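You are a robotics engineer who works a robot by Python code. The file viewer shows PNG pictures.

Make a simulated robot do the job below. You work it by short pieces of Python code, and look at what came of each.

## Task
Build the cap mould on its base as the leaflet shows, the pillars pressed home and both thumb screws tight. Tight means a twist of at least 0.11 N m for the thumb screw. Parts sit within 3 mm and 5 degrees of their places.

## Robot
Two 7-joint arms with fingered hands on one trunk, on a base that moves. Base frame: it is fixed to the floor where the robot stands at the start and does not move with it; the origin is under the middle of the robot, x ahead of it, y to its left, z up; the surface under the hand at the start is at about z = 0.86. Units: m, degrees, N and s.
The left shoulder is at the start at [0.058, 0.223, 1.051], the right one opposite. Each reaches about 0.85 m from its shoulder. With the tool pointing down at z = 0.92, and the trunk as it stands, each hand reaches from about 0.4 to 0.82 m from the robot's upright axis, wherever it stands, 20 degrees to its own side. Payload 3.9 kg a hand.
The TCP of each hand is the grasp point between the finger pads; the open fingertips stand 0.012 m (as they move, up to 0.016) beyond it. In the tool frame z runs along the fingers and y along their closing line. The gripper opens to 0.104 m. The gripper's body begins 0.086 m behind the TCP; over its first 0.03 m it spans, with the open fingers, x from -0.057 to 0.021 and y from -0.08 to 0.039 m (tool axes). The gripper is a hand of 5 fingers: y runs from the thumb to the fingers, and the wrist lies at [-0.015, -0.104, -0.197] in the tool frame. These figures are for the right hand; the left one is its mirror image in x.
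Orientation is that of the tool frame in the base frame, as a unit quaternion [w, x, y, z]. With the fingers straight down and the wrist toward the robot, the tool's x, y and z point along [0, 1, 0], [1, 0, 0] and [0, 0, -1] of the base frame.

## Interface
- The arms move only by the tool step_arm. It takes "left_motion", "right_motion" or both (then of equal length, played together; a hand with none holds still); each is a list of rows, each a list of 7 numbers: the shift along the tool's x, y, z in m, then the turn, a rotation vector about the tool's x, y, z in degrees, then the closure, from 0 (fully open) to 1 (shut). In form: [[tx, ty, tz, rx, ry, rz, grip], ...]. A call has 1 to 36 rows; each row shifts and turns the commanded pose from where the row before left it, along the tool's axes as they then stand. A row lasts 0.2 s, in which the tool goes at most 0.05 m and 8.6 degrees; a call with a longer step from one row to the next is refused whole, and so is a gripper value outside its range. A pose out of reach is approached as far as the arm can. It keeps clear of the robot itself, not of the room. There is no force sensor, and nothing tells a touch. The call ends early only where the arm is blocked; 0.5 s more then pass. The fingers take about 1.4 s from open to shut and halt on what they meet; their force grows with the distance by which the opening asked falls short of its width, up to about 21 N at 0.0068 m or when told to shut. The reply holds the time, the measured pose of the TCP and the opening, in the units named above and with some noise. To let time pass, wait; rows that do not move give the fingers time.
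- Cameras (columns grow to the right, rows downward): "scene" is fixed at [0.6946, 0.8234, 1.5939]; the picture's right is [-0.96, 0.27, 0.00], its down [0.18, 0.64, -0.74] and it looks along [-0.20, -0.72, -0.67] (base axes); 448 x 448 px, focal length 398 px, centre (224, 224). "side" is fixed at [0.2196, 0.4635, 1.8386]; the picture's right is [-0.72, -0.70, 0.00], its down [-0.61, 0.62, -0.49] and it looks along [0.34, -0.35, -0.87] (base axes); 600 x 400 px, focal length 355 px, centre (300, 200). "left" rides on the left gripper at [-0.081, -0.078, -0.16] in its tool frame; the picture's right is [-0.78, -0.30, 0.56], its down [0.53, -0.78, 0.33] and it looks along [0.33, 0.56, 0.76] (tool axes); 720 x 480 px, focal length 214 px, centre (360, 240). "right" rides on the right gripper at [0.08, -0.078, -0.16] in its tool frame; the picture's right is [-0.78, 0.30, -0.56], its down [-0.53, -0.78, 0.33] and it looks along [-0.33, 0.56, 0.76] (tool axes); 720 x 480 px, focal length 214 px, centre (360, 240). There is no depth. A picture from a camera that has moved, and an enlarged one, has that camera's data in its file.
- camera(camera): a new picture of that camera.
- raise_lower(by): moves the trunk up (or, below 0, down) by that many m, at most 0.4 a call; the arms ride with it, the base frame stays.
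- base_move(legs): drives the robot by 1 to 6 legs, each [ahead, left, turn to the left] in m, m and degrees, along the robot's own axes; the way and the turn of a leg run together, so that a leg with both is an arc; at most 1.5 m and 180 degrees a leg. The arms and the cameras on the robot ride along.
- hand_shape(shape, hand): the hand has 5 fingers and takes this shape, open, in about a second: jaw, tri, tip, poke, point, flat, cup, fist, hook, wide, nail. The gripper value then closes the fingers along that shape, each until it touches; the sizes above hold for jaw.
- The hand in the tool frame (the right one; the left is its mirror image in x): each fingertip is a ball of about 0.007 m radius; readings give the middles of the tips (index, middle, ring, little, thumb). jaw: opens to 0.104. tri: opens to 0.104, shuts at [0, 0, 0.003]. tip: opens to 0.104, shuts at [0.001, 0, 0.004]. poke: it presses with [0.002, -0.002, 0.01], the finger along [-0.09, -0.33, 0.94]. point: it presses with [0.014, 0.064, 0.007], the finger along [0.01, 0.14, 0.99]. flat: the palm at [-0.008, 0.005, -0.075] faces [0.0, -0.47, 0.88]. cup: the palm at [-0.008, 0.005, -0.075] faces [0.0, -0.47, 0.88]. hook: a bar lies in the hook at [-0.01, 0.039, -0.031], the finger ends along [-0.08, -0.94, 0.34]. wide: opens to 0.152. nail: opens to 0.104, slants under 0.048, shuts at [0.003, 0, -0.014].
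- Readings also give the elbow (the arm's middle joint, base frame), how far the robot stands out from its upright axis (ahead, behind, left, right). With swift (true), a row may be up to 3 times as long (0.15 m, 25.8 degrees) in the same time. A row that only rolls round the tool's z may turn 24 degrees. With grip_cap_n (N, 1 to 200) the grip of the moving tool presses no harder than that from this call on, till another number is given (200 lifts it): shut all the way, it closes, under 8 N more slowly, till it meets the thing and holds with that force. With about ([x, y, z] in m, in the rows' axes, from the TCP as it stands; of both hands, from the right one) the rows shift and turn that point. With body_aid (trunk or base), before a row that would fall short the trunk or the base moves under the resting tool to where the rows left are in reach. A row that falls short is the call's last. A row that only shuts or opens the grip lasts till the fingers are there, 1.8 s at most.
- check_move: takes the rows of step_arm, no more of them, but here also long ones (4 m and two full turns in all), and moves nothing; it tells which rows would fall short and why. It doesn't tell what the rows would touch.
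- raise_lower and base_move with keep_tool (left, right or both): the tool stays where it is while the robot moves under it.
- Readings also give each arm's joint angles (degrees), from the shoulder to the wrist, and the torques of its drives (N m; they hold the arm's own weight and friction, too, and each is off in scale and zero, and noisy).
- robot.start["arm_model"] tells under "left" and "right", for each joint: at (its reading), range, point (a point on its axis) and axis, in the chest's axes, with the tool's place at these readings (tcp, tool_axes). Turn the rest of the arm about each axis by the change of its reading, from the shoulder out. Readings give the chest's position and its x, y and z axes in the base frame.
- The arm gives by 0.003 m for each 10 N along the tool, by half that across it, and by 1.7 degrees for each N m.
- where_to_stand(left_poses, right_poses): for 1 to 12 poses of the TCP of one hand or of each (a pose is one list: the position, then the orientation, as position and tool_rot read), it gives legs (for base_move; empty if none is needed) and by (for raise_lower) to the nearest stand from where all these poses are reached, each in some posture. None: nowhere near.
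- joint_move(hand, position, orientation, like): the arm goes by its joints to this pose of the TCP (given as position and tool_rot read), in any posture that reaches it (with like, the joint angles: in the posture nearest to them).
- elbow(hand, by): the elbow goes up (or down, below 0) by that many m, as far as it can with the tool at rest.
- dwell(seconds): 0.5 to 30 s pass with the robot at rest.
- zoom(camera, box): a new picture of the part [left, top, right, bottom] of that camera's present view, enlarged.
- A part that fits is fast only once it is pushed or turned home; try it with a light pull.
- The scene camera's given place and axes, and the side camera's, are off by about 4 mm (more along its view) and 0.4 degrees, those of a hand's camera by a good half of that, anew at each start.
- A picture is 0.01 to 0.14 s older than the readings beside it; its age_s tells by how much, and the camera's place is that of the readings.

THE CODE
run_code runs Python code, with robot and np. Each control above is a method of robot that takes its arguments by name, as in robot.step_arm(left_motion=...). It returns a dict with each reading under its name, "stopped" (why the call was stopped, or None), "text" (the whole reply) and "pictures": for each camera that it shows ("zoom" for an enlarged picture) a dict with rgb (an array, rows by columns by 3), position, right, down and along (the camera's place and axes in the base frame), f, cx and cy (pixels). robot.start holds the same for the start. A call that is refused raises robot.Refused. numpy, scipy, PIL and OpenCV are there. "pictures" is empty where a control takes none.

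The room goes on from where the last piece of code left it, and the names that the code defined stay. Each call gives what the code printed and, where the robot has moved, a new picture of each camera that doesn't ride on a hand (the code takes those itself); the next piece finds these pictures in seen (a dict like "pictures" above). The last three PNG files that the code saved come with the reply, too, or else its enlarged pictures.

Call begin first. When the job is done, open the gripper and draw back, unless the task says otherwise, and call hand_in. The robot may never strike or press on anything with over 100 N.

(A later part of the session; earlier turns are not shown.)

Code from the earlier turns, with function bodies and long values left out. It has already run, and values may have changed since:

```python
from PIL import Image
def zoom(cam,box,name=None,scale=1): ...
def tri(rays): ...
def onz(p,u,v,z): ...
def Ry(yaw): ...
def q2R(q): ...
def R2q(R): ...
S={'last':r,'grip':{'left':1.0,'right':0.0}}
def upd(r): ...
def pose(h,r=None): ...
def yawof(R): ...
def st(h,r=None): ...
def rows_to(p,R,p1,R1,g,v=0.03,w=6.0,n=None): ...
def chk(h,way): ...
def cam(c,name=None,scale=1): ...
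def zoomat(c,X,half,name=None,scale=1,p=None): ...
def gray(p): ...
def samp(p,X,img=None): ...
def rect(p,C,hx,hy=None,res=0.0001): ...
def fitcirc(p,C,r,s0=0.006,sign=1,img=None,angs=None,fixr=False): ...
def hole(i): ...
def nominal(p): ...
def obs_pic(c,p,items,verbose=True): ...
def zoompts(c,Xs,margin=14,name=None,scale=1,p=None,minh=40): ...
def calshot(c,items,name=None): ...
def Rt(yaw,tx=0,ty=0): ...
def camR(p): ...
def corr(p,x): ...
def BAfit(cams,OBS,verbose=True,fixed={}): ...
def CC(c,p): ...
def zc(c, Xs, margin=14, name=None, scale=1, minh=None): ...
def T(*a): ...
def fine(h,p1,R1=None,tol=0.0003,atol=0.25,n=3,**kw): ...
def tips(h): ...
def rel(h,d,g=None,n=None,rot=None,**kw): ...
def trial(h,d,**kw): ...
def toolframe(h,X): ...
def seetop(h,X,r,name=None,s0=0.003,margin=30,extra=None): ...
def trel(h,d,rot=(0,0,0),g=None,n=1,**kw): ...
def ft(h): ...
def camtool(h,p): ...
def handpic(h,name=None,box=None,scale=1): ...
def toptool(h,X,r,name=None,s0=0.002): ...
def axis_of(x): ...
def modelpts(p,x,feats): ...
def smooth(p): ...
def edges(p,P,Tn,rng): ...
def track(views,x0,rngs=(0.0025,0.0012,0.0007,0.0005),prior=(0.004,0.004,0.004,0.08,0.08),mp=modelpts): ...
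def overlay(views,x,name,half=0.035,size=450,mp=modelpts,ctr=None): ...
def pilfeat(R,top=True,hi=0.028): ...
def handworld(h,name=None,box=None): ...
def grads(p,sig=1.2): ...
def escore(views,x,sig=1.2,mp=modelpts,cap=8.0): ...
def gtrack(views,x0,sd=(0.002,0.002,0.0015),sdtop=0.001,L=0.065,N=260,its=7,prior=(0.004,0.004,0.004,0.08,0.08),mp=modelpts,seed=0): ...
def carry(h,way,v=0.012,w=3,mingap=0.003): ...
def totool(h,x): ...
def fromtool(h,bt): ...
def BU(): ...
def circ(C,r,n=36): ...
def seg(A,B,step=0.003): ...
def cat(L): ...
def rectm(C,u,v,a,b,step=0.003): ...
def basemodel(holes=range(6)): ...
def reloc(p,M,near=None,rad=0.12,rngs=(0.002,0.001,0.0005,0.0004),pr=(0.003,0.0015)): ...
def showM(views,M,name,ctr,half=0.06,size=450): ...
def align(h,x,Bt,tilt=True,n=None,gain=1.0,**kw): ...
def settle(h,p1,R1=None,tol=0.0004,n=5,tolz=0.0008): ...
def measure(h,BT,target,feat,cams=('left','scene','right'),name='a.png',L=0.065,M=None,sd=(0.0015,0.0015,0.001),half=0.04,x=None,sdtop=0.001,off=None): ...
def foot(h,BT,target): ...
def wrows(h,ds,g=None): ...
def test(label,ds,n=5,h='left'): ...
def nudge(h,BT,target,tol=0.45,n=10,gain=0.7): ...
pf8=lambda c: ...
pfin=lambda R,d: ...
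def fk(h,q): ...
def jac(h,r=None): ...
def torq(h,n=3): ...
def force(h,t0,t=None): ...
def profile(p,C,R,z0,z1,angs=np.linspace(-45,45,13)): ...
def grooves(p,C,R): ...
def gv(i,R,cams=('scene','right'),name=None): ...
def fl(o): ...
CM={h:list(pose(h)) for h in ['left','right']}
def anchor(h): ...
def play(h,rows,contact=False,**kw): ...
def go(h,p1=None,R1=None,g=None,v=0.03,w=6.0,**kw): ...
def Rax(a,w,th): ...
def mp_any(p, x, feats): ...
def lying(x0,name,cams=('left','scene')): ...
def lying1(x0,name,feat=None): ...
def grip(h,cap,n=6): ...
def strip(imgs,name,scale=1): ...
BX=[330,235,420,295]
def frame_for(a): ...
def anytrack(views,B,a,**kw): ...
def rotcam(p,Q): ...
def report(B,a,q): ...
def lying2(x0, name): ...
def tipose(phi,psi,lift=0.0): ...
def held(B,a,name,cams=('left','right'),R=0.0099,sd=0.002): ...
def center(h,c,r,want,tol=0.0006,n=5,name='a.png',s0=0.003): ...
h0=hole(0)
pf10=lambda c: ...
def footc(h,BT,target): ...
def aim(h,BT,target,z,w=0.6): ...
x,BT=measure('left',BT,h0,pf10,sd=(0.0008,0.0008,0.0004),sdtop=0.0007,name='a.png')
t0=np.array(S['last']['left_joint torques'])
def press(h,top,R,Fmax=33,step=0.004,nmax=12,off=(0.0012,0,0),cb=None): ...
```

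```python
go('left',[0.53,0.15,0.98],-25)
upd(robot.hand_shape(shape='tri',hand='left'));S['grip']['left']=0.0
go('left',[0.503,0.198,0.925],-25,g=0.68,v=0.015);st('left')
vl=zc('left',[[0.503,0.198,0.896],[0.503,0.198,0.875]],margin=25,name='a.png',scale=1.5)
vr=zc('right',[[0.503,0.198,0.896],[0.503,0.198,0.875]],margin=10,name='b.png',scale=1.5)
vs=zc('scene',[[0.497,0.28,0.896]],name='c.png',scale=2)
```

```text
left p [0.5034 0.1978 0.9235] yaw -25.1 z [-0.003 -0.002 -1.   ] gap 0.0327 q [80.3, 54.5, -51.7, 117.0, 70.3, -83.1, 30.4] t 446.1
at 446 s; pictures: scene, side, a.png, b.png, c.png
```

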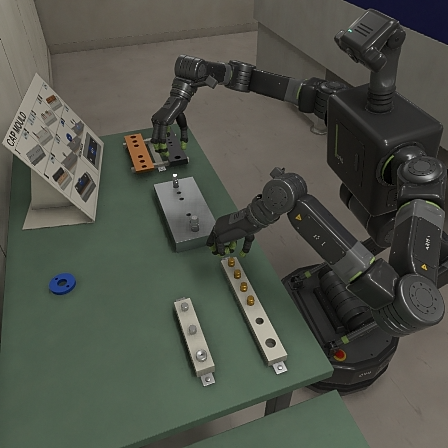

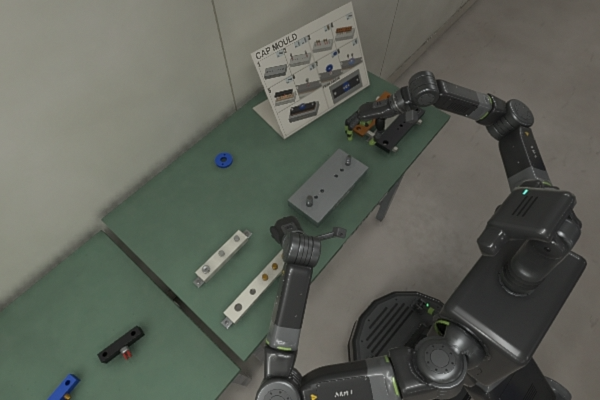

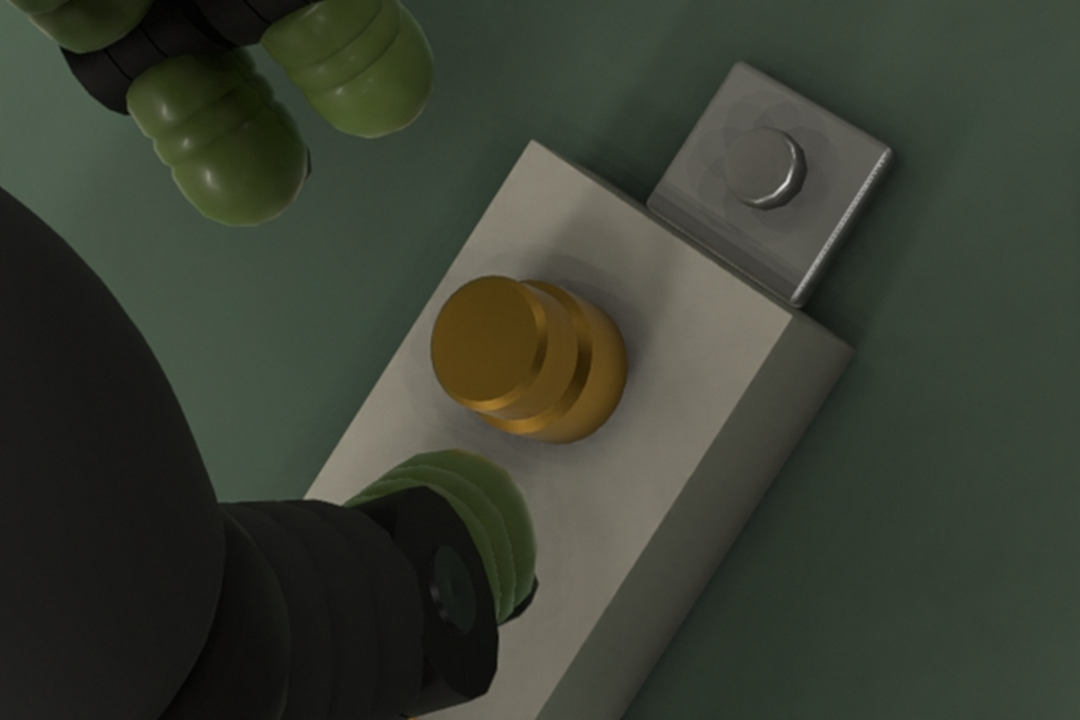

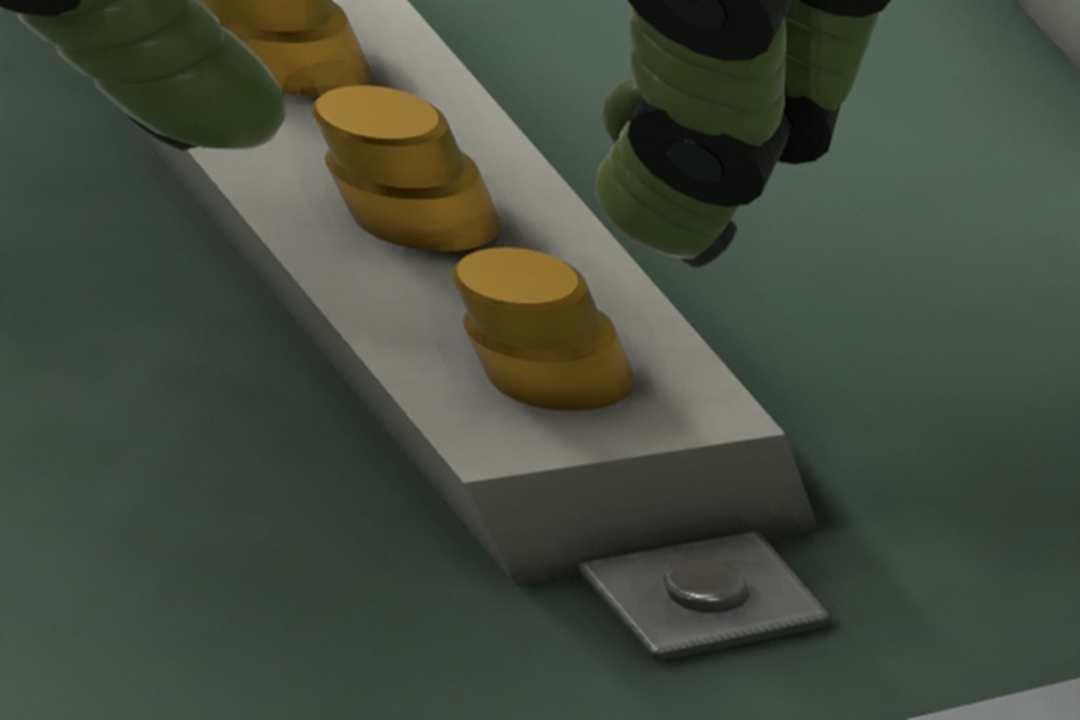

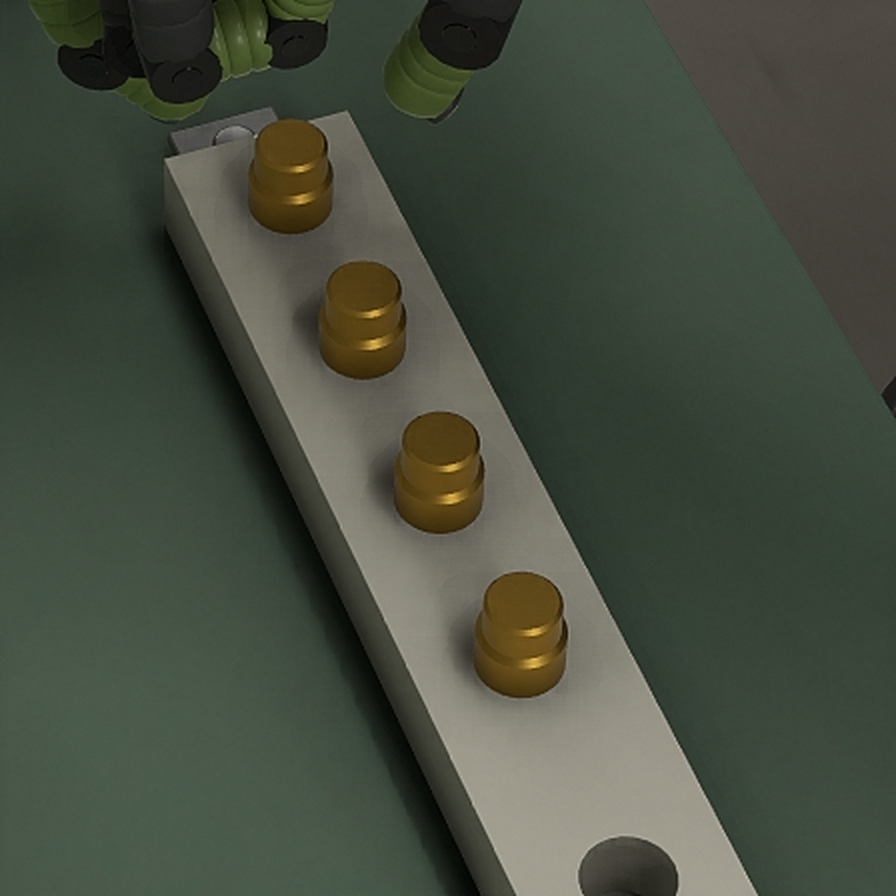

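```python
top,e=T((vl,484,340,1.5),(vr,517,275,1.5),(vs,291,143,2));print(top,e)
print('rack',T((vl,532,140,1.5),(vr,783,434,1.5),(vs,164,158,2)),T((vl,793,314,1.5),(vr,463,483,1.5),(vs,349,111,2)))
print('rack foot',T((vl,855,349,1.5),(vr,514,582,1.5)))
for v in [vl,vr,vs]:print(fitcirc(v,top,0.0067,s0=0.002,sign=0))
def sideview(p,C,z0,z1,w=0.015,res=0.00005):
    v=p['position']-C;v[2]=0;v/=np.linalg.norm(v);e=np.cross([0,0,1],v)
    zs=np.arange(z1,z0,-res);ws=np.arange(-w,w,res);X=C+zs[:,None,None]*np.array([0,0,1.0])+ws[None,:,None]*e
    im=np.stack([samp(p,X,p['rgb'][...,k].astype(float)) for k in range(3)],-1);im=np.clip(im*1.6,0,255).astype(np.uint8)
    for zz in np.arange(np.ceil(z0*200)/200,z1,0.005):im[int((z1-zz)/res)%len(zs),::6]=(255,0,0)
    for ww in np.arange(-0.01,0.0101,0.005):im[::6,int((ww+w)/res)]=(0,255,255)
    return im
cr=fitcirc(vr,top,0.0067,s0=0.002,sign=0)[0];cs=fitcirc(vs,top,0.0067,s0=0.002,sign=0)[0]
Image.fromarray(np.hstack([sideview(vr,cr,-0.025,0.005),sideview(vs,cs,-0.025,0.005)])).save('a.png')
```

```text
[0.5038 0.1989 0.8981] [0.86 0.83 0.49]
rack (array([0.5248, 0.1804, 0.8804]), array([0.92, 0.91, 0.3 ])) (array([0.4851, 0.1777, 0.8803]), array([0.87, 0.88, 0.67]))
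rack foot (array([0.4851, 0.1774, 0.8619]), array([0.89, 0.89]))
(array([0.5035, 0.1981, 0.8981]), np.float64(0.0065957427805584815), 0.6666666666666666)
(array([0.5045, 0.2001, 0.8981]), np.float64(0.006621194695949235), 0.8055555555555556)
(array([0.5039, 0.2003, 0.8981]), np.float64(0.007267628217095848), 0.875)
at 446 s; pictures: a.png
```

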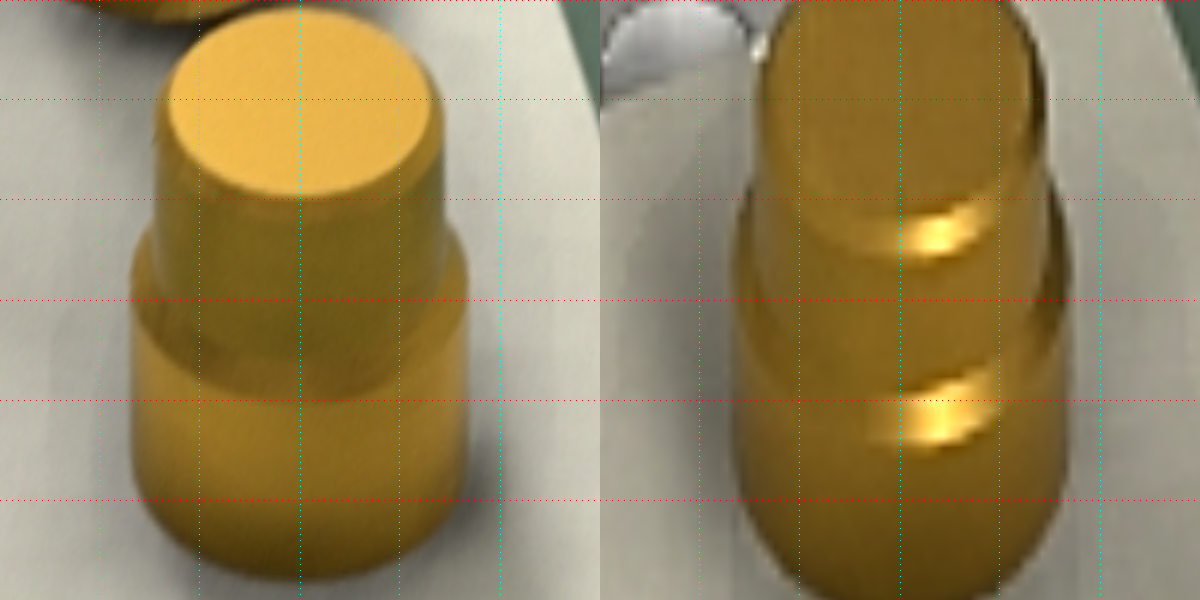

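```python
wantC=np.array([0.0008,0.0012,-0.0015])
def seetop(h,X,r,name=None,s0=0.003,margin=30,extra=None):
    X=np.array(X,float)
    z=zc(h,[X,X-[0,0,0.02]] if extra is None else [X,extra],margin=margin,name=name,scale=1.0)
    c,rr,q=fitcirc(z,X,r,s0=s0,sign=0)
    print('top',c,'r %.2f q %.2f'%(rr*1e3,q),'tool',(toolframe(h,c)*1e3).round(1));return c,z
def coretop(X,name='a.png',sd=0.002):
    # whole outline of a core standing in its rack; returns top centre
    X=np.array(X,float);v=zc('left',[X,X-[0,0,0.02]],margin=30)
    f=[('arc',0,0.0065,0,353),('arc',-0.0008,0.00725,-90,90),('sil',-0.007,-0.001,0.00725),('sil',-0.0175,-0.0095,0.0085),('arc',-0.018,0.0085,-80,80)]
    mp=lambda p,x,f:modelpts(p,np.array([x[0],x[1],X[2],0,0]),f)
    g=np.arange(-2.5*sd,2.51*sd,0.0004);best=max((escore([(v,f)],np.array([X[0]+a,X[1]+b,X[2],0,0]),1.5,mp),a,b) for a in g for b in g)
    x,q=track([(v,f)],np.array([X[0]+best[1],X[1]+best[2],X[2],0,0]),rngs=(0.0005,0.0004),mp=mp);x[2]=X[2]
    if name:overlay([(v,f)],x,name,0.035,450,mp=mp)
    print('top',x[:3],q,'tool',(toolframe('left',x[:3])*1e3).round(1));return x[:3].copy()
def centre2(h,fn,c,want,tol=0.0007,n=5):
    for i in range(n):
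        c=fn(c);e=toolframe(h,c)-np.array(want)
        if np.linalg.norm(e[:2])<tol and abs(e[2])<0.001:break
        if abs(e[2])<0.0006:e[2]=0
        if i<n-1:trel(h,e*0.7)
    return c
c=coretop([0.5035,0.198,0.8975])
go('left',c-Ry(-25)@wantC,-25,v=0.006,g=0.72)
c=centre2('left',lambda c:coretop(c,sd=0.001),c,wantC)
grip('left',4);ims=[zoom('left',BX)]
rel('left',[0,0,0.006],n=3,contact=True);upd(robot.dwell(seconds=4));ft('left');ims.append(zoom('left',BX));strip(ims,'b.png')
```

```text
top [0.5037 0.1983 0.8975] ['108/125'] tool [ 0.7  0.1 26. ]
top [0.5044 0.1982 0.8975] ['119/125'] tool [ 0.5  2.5 -2.8]
top [0.5053 0.1991 0.8975] ['115/125'] tool [ 1.7  2.5 -1.3]
top [0.5044 0.1989 0.8975] ['115/125'] tool [ 0.3  0.2 -0.2]
top [0.5044 0.1988 0.8975] ['115/125'] tool [ 0.3  0.2 -0.2]
top [0.5055 0.1995 0.8975] ['117/125'] tool [ 2.6  4.4 -3.5]
gaps [0.0088, 0.0085, 0.0085]
gap 0.0085 [[-9.1, 10.3, 3.9], [9.0, 10.3, 4.5], [0.3, -14.1, 2.8]] t 453.0
gap 0.0095 [[-9.0, 8.8, 4.3], [10.0, 11.3, 3.3], [-1.2, -12.7, 2.5]] t 457.9
at 458 s; pictures: scene, side, a.png, b.png
```

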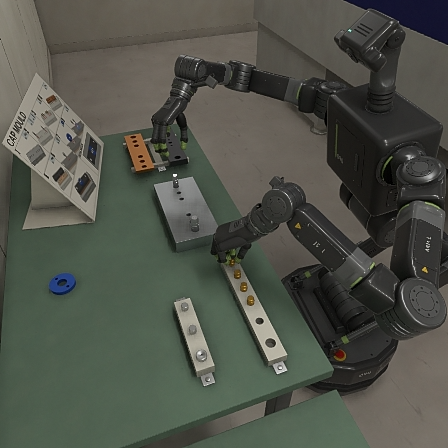

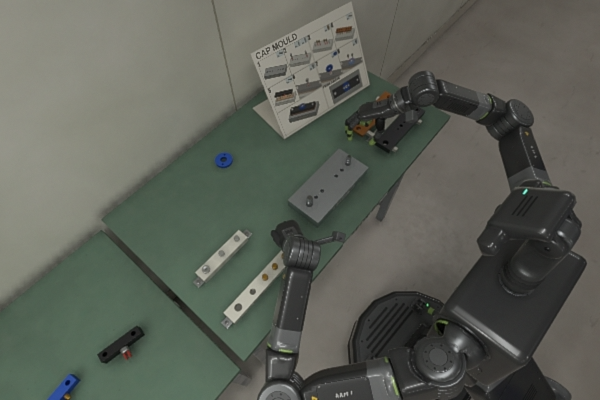

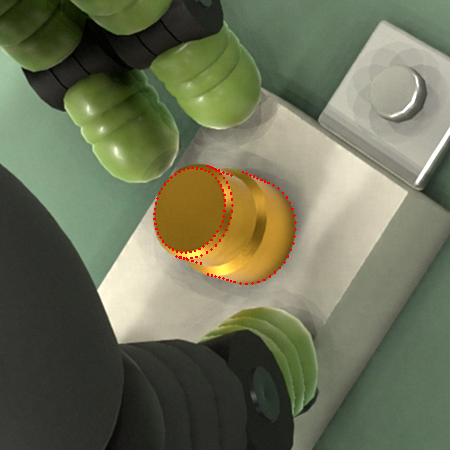

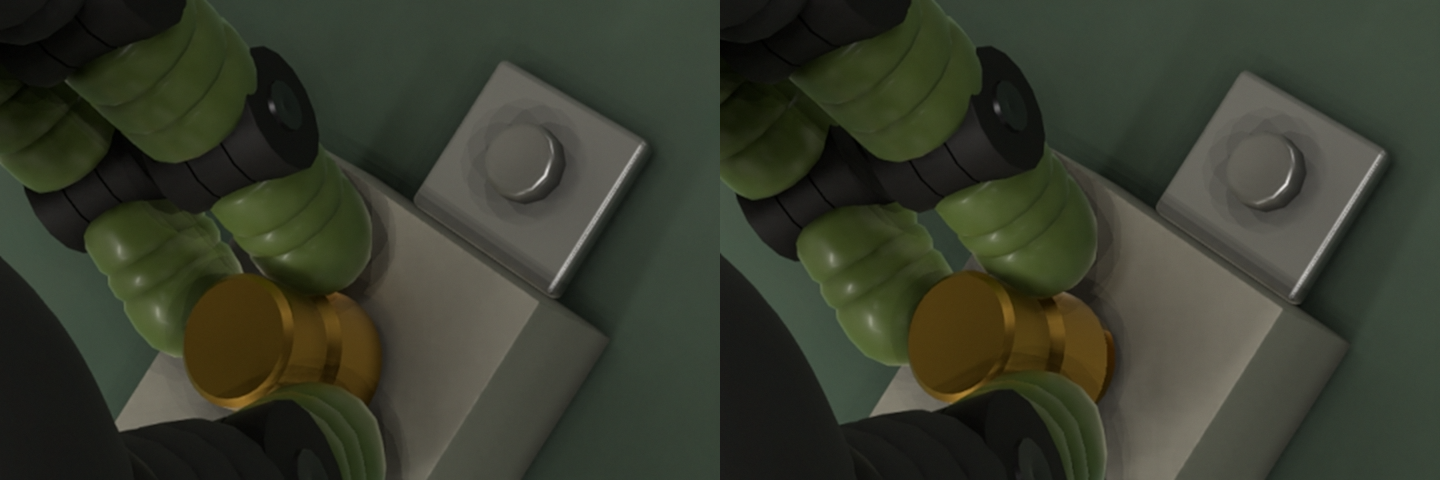

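```python
rel('left',[0,0,0.02],n=5);anchor('left');ft('left');st('left')
p,R=pose('left')
vl=handworld('left','a.png')
vr=zc('right',[p,p-[0,0,0.035]],margin=10,name='b.png',scale=1.0)
vs=zc('scene',[p,p-[0,0,0.035]],name='c.png',scale=1.5)
```

```text
gap 0.0097 [[-8.5, 7.7, 4.2], [8.2, 11.1, 3.4], [0.1, -12.6, 2.3]] t 459.4
left p [0.502  0.1988 0.9189] yaw -25.1 z [-0.003 -0.002 -1.   ] gap 0.0097 q [79.4, 54.6, -51.4, 117.3, 69.9, -83.0, 30.4] t 459.4
at 459 s; pictures: scene, side, a.png, b.png, c.png
```

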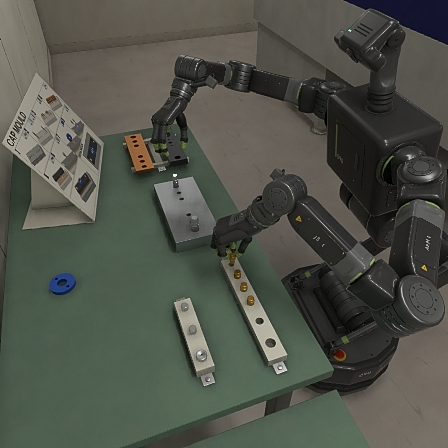

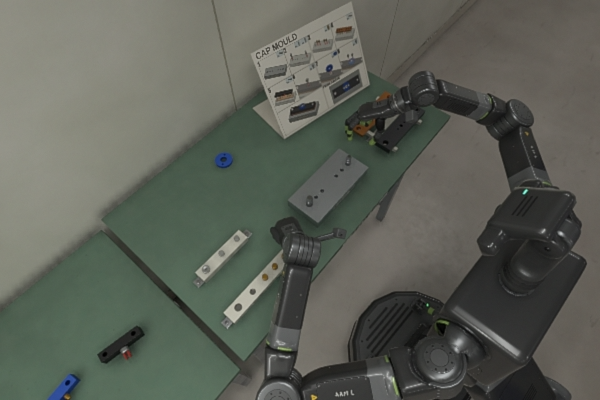

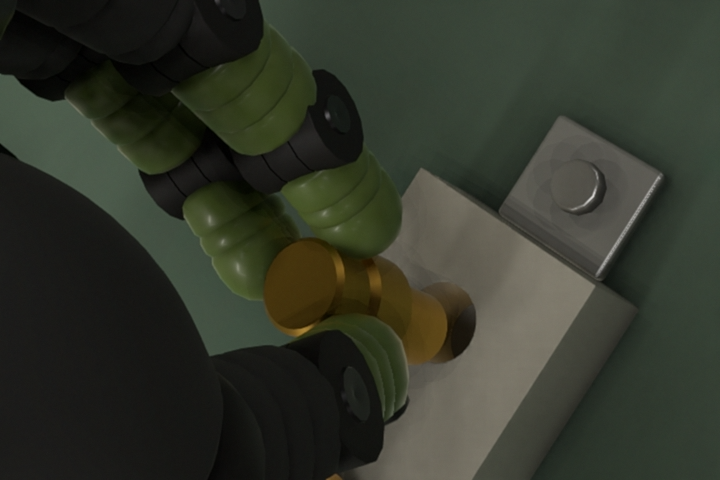

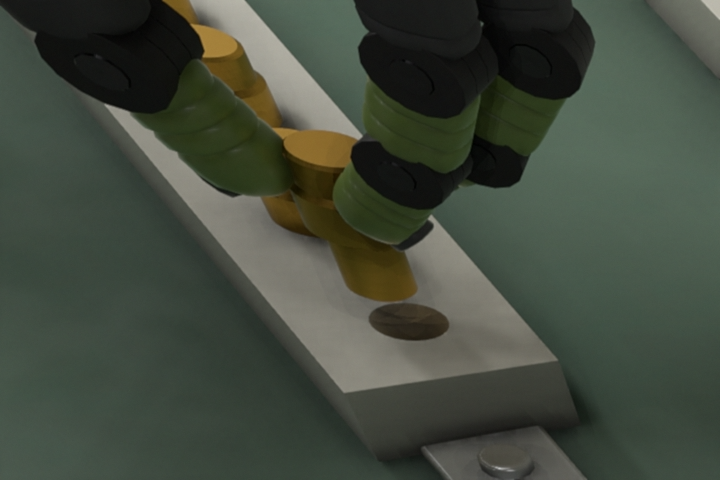

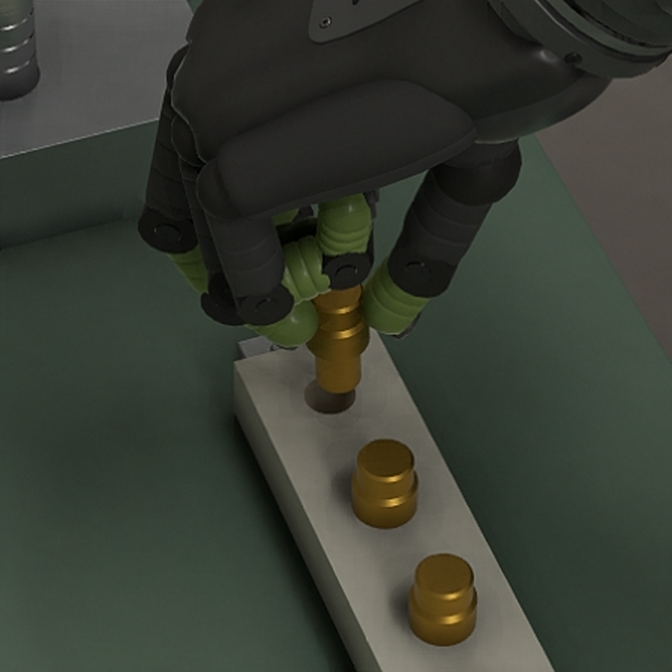

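```python
LC=0.034
def coref(c,d=None):
    lo=[('sil',0.0015,0.012,0.006),('arc',0.0007,0.006,-80,80)] if d is None else []
    if c=='left': return lo+[('arc',LC,0.0065,0,353),('arc',0.016,0.0085,-60,20)]
    if c=='scene': return lo+[('arc',0.016,0.0085,-70,70)]
    return lo+[('arc',LC,0.0065,0,353),('arc',0.016,0.0085,-80,20)]
h1=hole(1);p=CM['left'][0]
ok=carry('left',[([p[0],p[1],0.978],-25),([h1[0]+0.001,h1[1],0.978],-25),([h1[0]+0.001,h1[1],0.938],-25)],v=0.012,mingap=0.004)
BT=(np.array([0.000,0.0,0.031]),np.array([0,-0.02,-1.0]))
x,BT=measure('left',BT,h1,coref,sd=(0.002,0.002,0.0015),sdtop=0.0015,L=LC,half=0.03)
```

```text
gap 0.0095 [[-9.2, 9.0, 4.7], [8.2, 11.1, 3.4], [0.1, -12.6, 2.3]] t 460.8
gap 0.01 [[-9.2, 9.0, 4.7], [8.2, 11.1, 3.4], [-1.1, -12.9, 2.4]] t 464.3
gap 0.0095 [[-9.2, 9.0, 4.7], [8.2, 11.1, 3.4], [-1.0, -12.7, 2.4]] t 465.6
off [ 0.65  1.85 11.69] tilt [ 1.8 -2.1] ['73/103', '24/62', '85/106'] [[-1.8, -0.2, 1.3], [0.7, 3.2, 3.5], [0.6, -0.4, 1.0]] ['89/140', '180/296', '156/202'] in tool [ 1.3 -1.5 32. ]
at 466 s; pictures: scene, side, a.png
```

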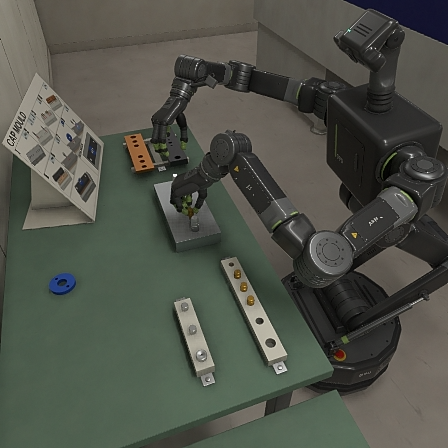

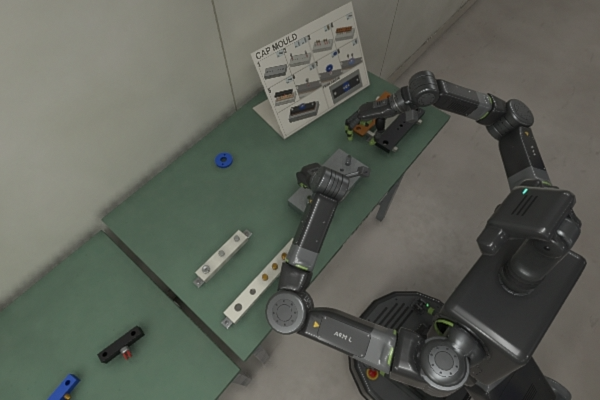

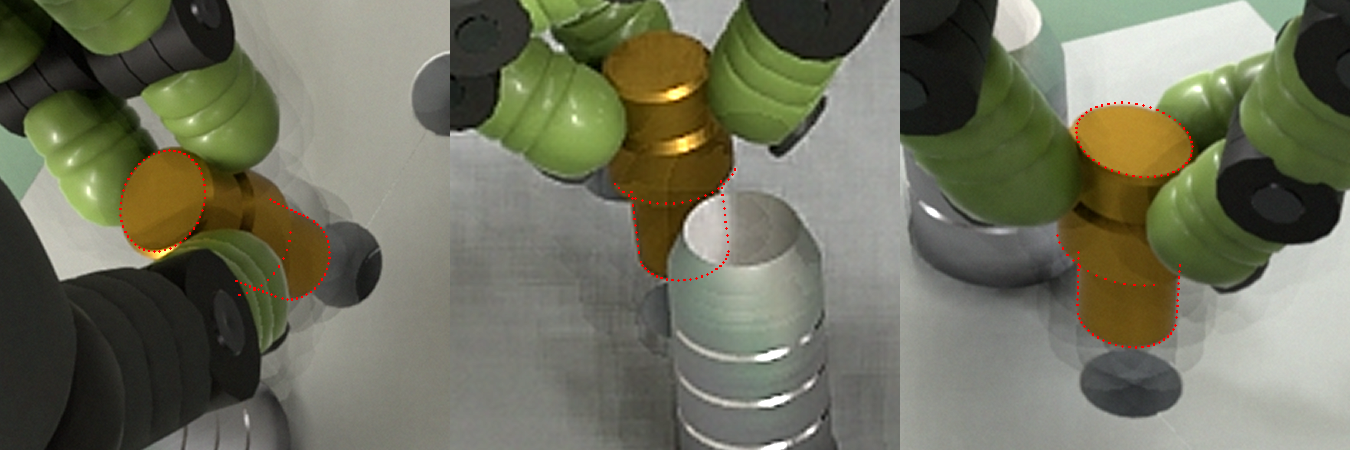

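```python
def lineup(h,x,BT,target,feat,L,cams,z=2.2,tol=0.6,tries=6,M=None,half=0.03):
    align(h,x,target+[0,0,(z+1.5)*1e-3])
    for i in range(tries):
        x,BT=measure(h,BT,target,feat,cams=cams,sd=(0.001,0.001,0.0006),sdtop=0.0008,L=L,half=half,M=M,name='a.png')
        e=foot(h,BT,target)
        if np.linalg.norm(e[:2])<tol and e[2]<z+1.8:return x,BT,True
        if np.degrees(np.linalg.norm(x[3:]))>2.2: align(h,x,target+[0,0,z*1e-3]);continue
        for k in range(4):
            e=foot(h,BT,target);ec=footc(h,BT,target);m=0.5*(e+ec)
            d=np.array([-m[0],-m[1],z-m[2]])*1e-3
            up=np.array([0,0,0.003]);play(h,wrows(h,[d+up,[0,0,0],-up/2,-up/2]))
            e=foot(h,BT,target);print('   ',e.round(1),end='')
            if np.linalg.norm(e[:2])<tol and 0.5<e[2]<z+1.8:break
        print()
    return x,BT,False
x,BT,ok=lineup('left',x,BT,h1,coref,LC,('left','right'))
if ok:
    e=foot('left',BT,h1);t0=np.array(S['last']['left_joint torques'])
    rel('left',[0,0,-(e[2]+3.5)*1e-3],n=3,contact=True);print(foot('left',BT,h1),force('left',t0).round(1));ft('left')
    x,BT2=measure('left',BT,h1,lambda c:coref(c,1),cams=('left','right'),sd=(0.001,0.001,0.002),L=LC,half=0.03,name='b.png')
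```

```text
off [0.43 0.11 3.42] tilt [0.  0.1] ['77/103', '84/106'] [[-2.2, -0.8, 1.7], [0.6, -0.3, 1.0]] ['75/140', '143/204'] in tool [ 2.5 -1.6 31.8]
[ 0.8298  0.1129 -3.3754] [-0.  -0.4  0.3]
gap 0.0095 [[-9.9, 8.0, 4.0], [8.0, 10.7, 3.8], [0.2, -13.4, 1.8]] t 467.7
off [ 0.07  0.5  -5.08] tilt [ 2.5 -0.5] ['46/61', '33/64'] [[-2.5, 0.4, 1.5], [0.5, -0.5, 1.3]] ['74/139', '130/205'] in tool [ 2.6 -2.5 33.4]
at 468 s; pictures: scene, side, a.png, b.png
```

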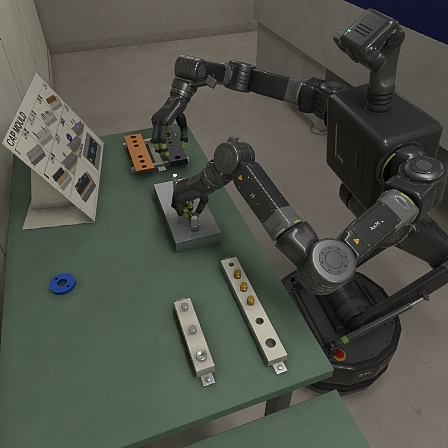

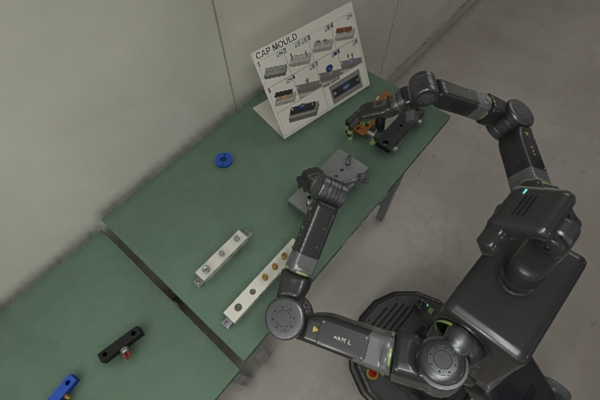

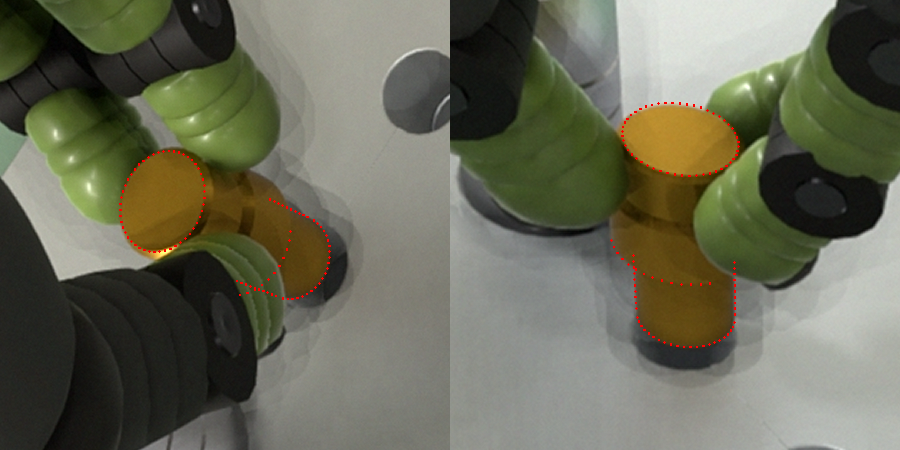

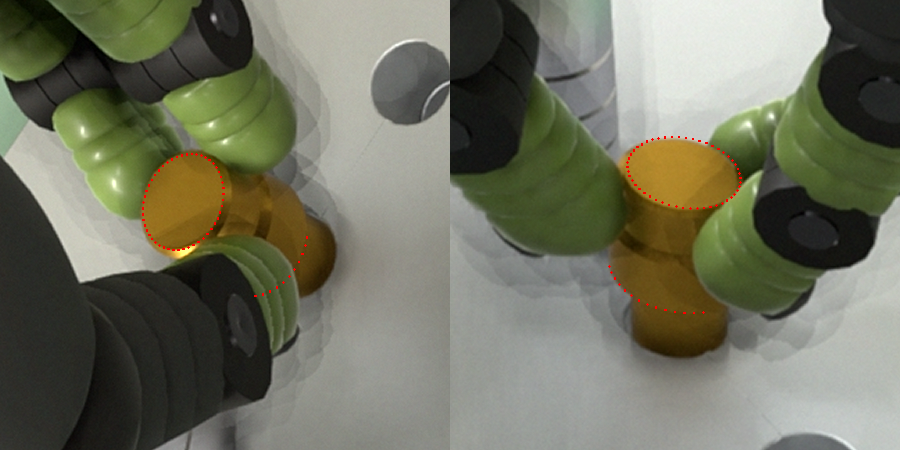

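```python
def feed(h,BT,target,depths,t0,Fmax=3.0):
    for d in depths:
        e=foot(h,BT,target);ec=footc(h,BT,target)
        rel(h,[-(e[0]+ec[0])*0.25e-3,-(e[1]+ec[1])*0.25e-3,-(ec[2]+d)*1e-3],n=3,contact=True);t=torq(h,1);F=force(h,t0,t)
        print(foot(h,BT,target).round(1),F.round(1),end=' ');ft(h)
        if F[2]<-Fmax:break
feed('left',BT,h1,[9,14,17],t0)
zc('scene',[h1,h1+[0,0,0.07]],name='c.png',scale=1.5)
def seated(i,name='b.png',cams=('left','right')):
    f=lambda c:[('arc',LC,0.0065,0,353),('arc',0.016,0.0085,-80,80),('sil',0.0165,0.0245,0.0085),('sil',0.027,0.033,0.00725)]
    return measure('left',None,hole(i),f,cams=cams,sd=(0.0005,0.0005,0.002),sdtop=0.0005,L=LC,half=0.03,name=name,x=np.array([*(hole(i)-[0,0,0.016]),0,0]))
```

```text
[ 1.8 -0.4 -9.4] [-0.5  0.3  0.8] gap 0.0098 [[-9.9, 8.0, 4.0], [8.0, 10.7, 3.8], [-1.1, -13.4, 2.0]] t 469.1
[  0.6   0.  -15. ] [-0.8  0.1  0.9] gap 0.0098 [[-9.8, 8.2, 4.2], [8.0, 10.7, 3.8], [-1.1, -13.4, 2.0]] t 470.5
[ -0.1  -1.3 -16. ] [-0.6 -0.1 -2.5] gap 0.0101 [[-9.2, 7.9, 4.3], [9.3, 9.5, 3.1], [-1.1, -13.4, 2.0]] t 471.7
at 472 s; pictures: scene, side, c.png
```

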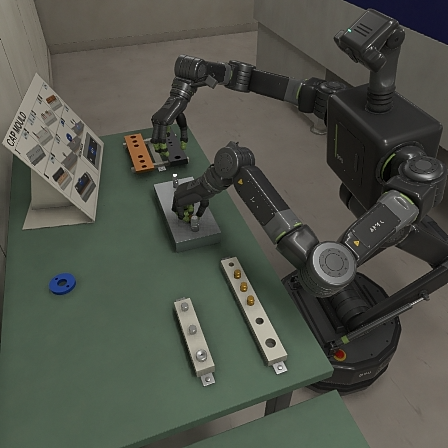

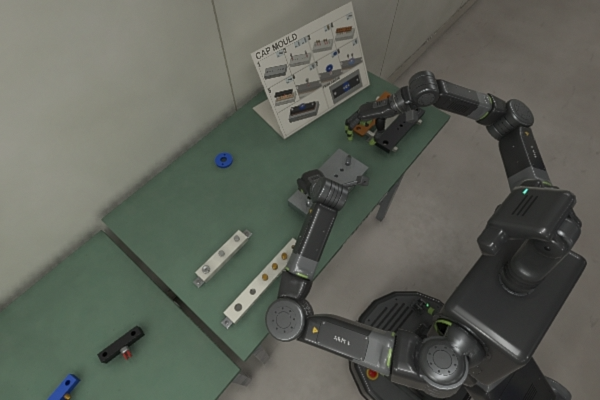

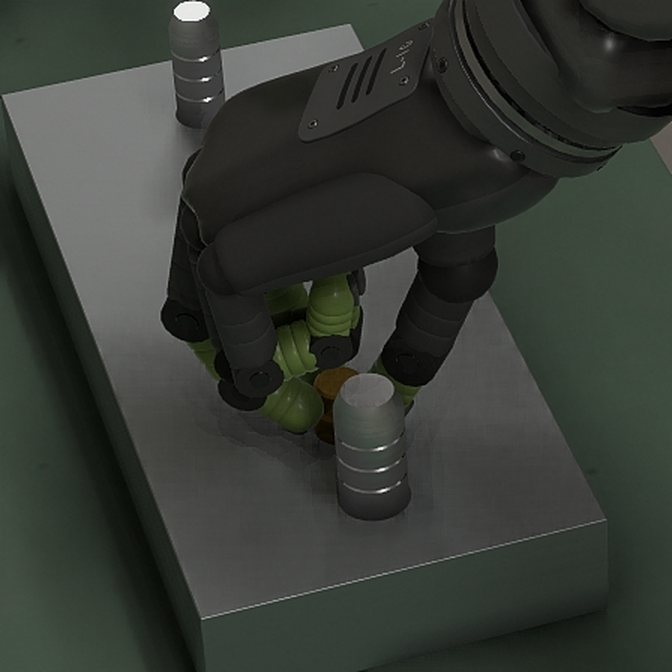

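```python
def letgo(h,g=0.72,up=0.04):
    trel(h,[0,0,0],g=g,contact=True);rel(h,[0,0,up],n=5,contact=True);anchor(h)
letgo('left');_=seated(1,'c.png')
CR=[np.array([0.5045,0.199,0.8975])+k*np.array([-0.0029,0.0399,0]) for k in range(4)]
def centre3(h,fn,c,want,tol=0.0009,n=5):
    for i in range(n):
        c=fn(c);e=toolframe(h,c)-np.array(want)
        if np.linalg.norm(e[:2])<tol and -0.0016<e[2]<0.0008:return c,True
        if i==n-1:break
        ec=CM[h][1].T@(c-CM[h][0])-np.array(want);d=CM[h][1]@(0.6*e+0.4*ec)
        up=np.array([0,0,0.003]);play(h,wrows(h,[d+up,[0,0,0],-up/2,-up/2]))
    return c,False
def pickcore(k,yaw=-25):
    p=CM['left'][0];go('left',[p[0],p[1],max(p[2],0.965)],v=0.02)
    go('left',CR[k]+[0,0,0.068],yaw,g=0.70);go('left',CR[k]+[0,0,0.022],yaw,v=0.012)
    c=coretop(CR[k],None)
    go('left',c-Ry(yaw)@wantC,yaw,v=0.006)
    c,ok=centre3('left',lambda c:coretop(c,sd=0.001),c,wantC)
    grip('left',4);ims=[zoom('left',BX)]
    rel('left',[0,0,0.007],n=3,contact=True);upd(robot.dwell(seconds=2));ft('left');ims.append(zoom('left',BX));strip(ims,'b.png')
pickcore(1)
```

```text
off [  0.48   0.39 -15.7 ] tilt [-0.7 -1.1] ['73/100', '88/100'] [[0.1, 1.0, 0.6], [0.6, -0.5, 1.1]] ['83/143', '136/206'] in tool [ 3.3 -3.3 70.3]
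top [0.5012 0.2381 0.8975] ['113/125'] tool [-1.  -0.1 22.1]
top [0.5026 0.2381 0.8975] ['113/125'] tool [ 2.1  3.  -1.3]
top [0.5012 0.2388 0.8975] ['113/125'] tool [-1.2 -0.9 -0.8]
top [0.5024 0.2391 0.8975] ['115/125'] tool [ 1.9  2.6 -1.9]
top [0.5022 0.2381 0.8975] ['113/125'] tool [-0.1  1.1 -0.9]
top [0.5025 0.2374 0.8975] ['114/125'] tool [-0.   3.  -1.4]
gaps [0.0076, 0.0067, 0.0076, 0.0076]
gap 0.0076 [[-8.6, 8.4, 4.7], [8.7, 9.5, 3.4], [0.4, -12.6, 3.3]] t 489.7
gap 0.0083 [[-9.1, 8.3, 4.3], [9.8, 9.9, 3.4], [1.2, -13.0, 3.1]] t 492.6
at 493 s; pictures: scene, side, c.png, a.png, b.png
```

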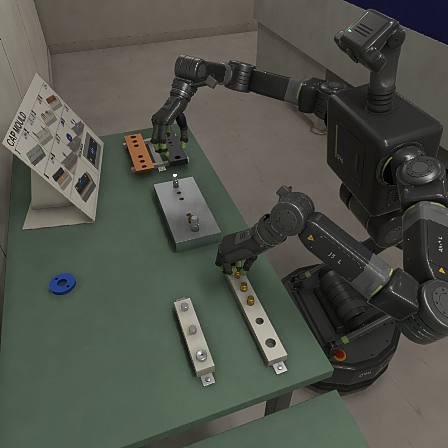

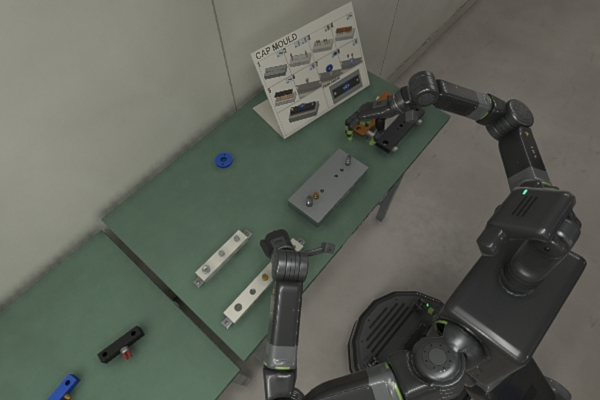

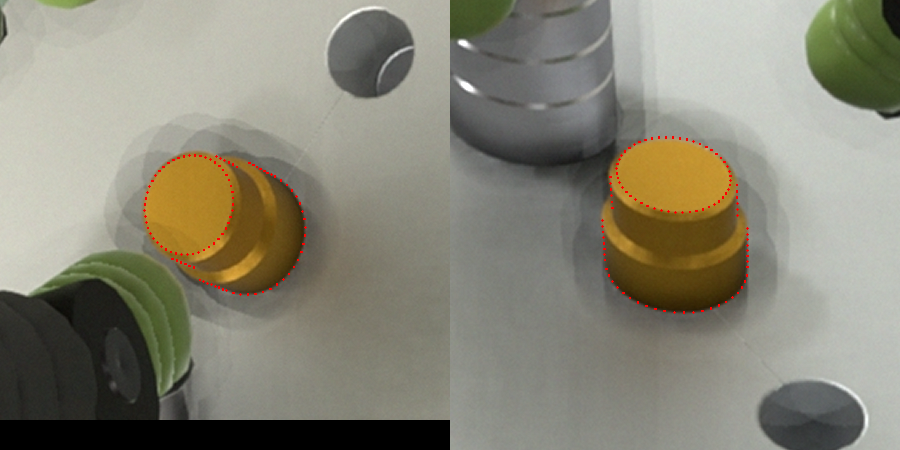

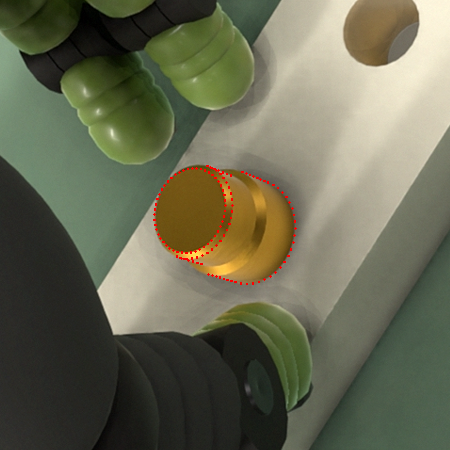

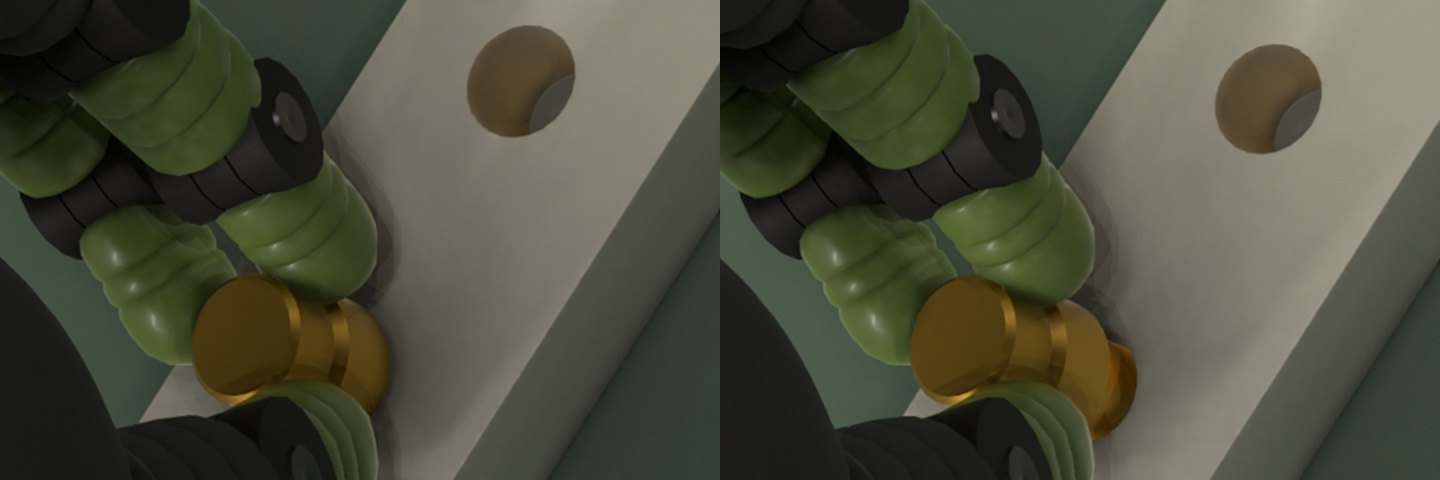

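```python
def bringcore(i,yaw=-25,cams=('left','right')):
    H=hole(i);rel('left',[0,0,0.018],n=4,contact=True);anchor('left');p=CM['left'][0]
    ok=carry('left',[([p[0],p[1],0.978],-25),([H[0]+0.001,H[1],0.978],yaw),([H[0]+0.001,H[1],0.938],yaw)],v=0.012,mingap=0.004)
    if not ok:return None,None
    BT=(np.array([0.001,-0.0005,0.032]),np.array([0,-0.01,-1.0]))
    return measure('left',BT,H,coref,cams=cams,sd=(0.002,0.002,0.0015),sdtop=0.0015,L=LC,half=0.03,name='c.png')
def entercore(i,x,BT,cams=('left','right')):
    H=hole(i);x,BT,ok=lineup('left',x,BT,H,coref,LC,cams)
    if not ok:print('not lined up');return x,BT,None
    e=foot('left',BT,H);t0=np.array(S['last']['left_joint torques'])
    rel('left',[0,0,-(e[2]+3.5)*1e-3],n=3,contact=True);print(foot('left',BT,H),force('left',t0).round(1));ft('left')
    x,BT2=measure('left',BT,H,lambda c:coref(c,1),cams=cams,sd=(0.001,0.001,0.002),L=LC,half=0.03,name='b.png')
    return x,BT,t0
x,BT=bringcore(2)
x,BT,t0=entercore(2,x,BT)
```

```text
gap 0.0093 [[-9.1, 8.3, 4.3], [9.8, 9.9, 3.4], [0.9, -12.4, 1.6]] t 495.3
gap 0.0094 [[-9.1, 8.3, 4.3], [9.8, 9.9, 3.4], [0.9, -12.4, 1.6]] t 499.8
gap 0.0094 [[-9.1, 8.3, 4.3], [9.8, 9.9, 3.4], [0.9, -12.4, 1.6]] t 501.8
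off [1.33 3.54 9.93] tilt [ 2.2 -2.7] ['73/103', '84/106'] [[-1.8, 0.3, -0.1], [0.6, -0.1, 0.9]] ['88/142', '124/193'] in tool [ 1.4 -2.3 30.7]
off [-0.77  0.12  3.84] tilt [0.4 0.1] ['74/103', '84/106'] [[-2.0, 0.4, 1.3], [0.6, -0.1, 0.8]] ['83/145', '100/195'] in tool [ 1.8 -1.8 31.8]
    [ 1.6 -0.8  0.9]    [-0.8  0.4  2.3]    [ 0.2 -0.1  1.4]
off [-1.4  -2.02  1.16] tilt [3.4 5.1] ['39/103', '50/106'] [[-2.6, 0.4, 0.6], [0.5, -0.1, 0.8]] ['77/144', '105/195'] in tool [-0.7 -2.5 32.1]
off [-1.64 -1.84  1.72] tilt [1.  2.3] ['40/103', '54/106'] [[-1.1, 1.4, -1.8], [0.6, -0.1, 0.8]] ['68/141', '89/196'] in tool [-2.2 -3.1 31.5]
off [2.93 3.41 4.92] tilt [-6.3 -6.9] ['74/103', '86/106'] [[-1.7, 0.6, -1.2], [0.7, -0.1, 0.8]] ['72/142', '94/195'] in tool [ 1.8 -2.  30.5]
off [-0.11  0.67  1.72] tilt [-0.1 -0.7] ['56/103', '86/106'] [[-1.7, 0.5, 0.9], [0.6, -0.1, 0.9]] ['81/147', '103/195'] in tool [ 3.1 -1.2 31.8]
    [0.4 0.  3.1]
off [-1.28 -1.78  3.6 ] tilt [0.4 0.3] ['59/103', '71/106'] [[2.8, 0.5, -6.2], [0.6, -0.1, 0.9]] ['71/142', '107/195'] in tool [ 0.7 -2.  31.4]
    [ 0.3 -0.9  2.3]    [0.8 1.2 0.5]    [ 0.5 -0.1  2.6]
not lined up
at 515 s; pictures: scene, side, c.png, a.png
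```

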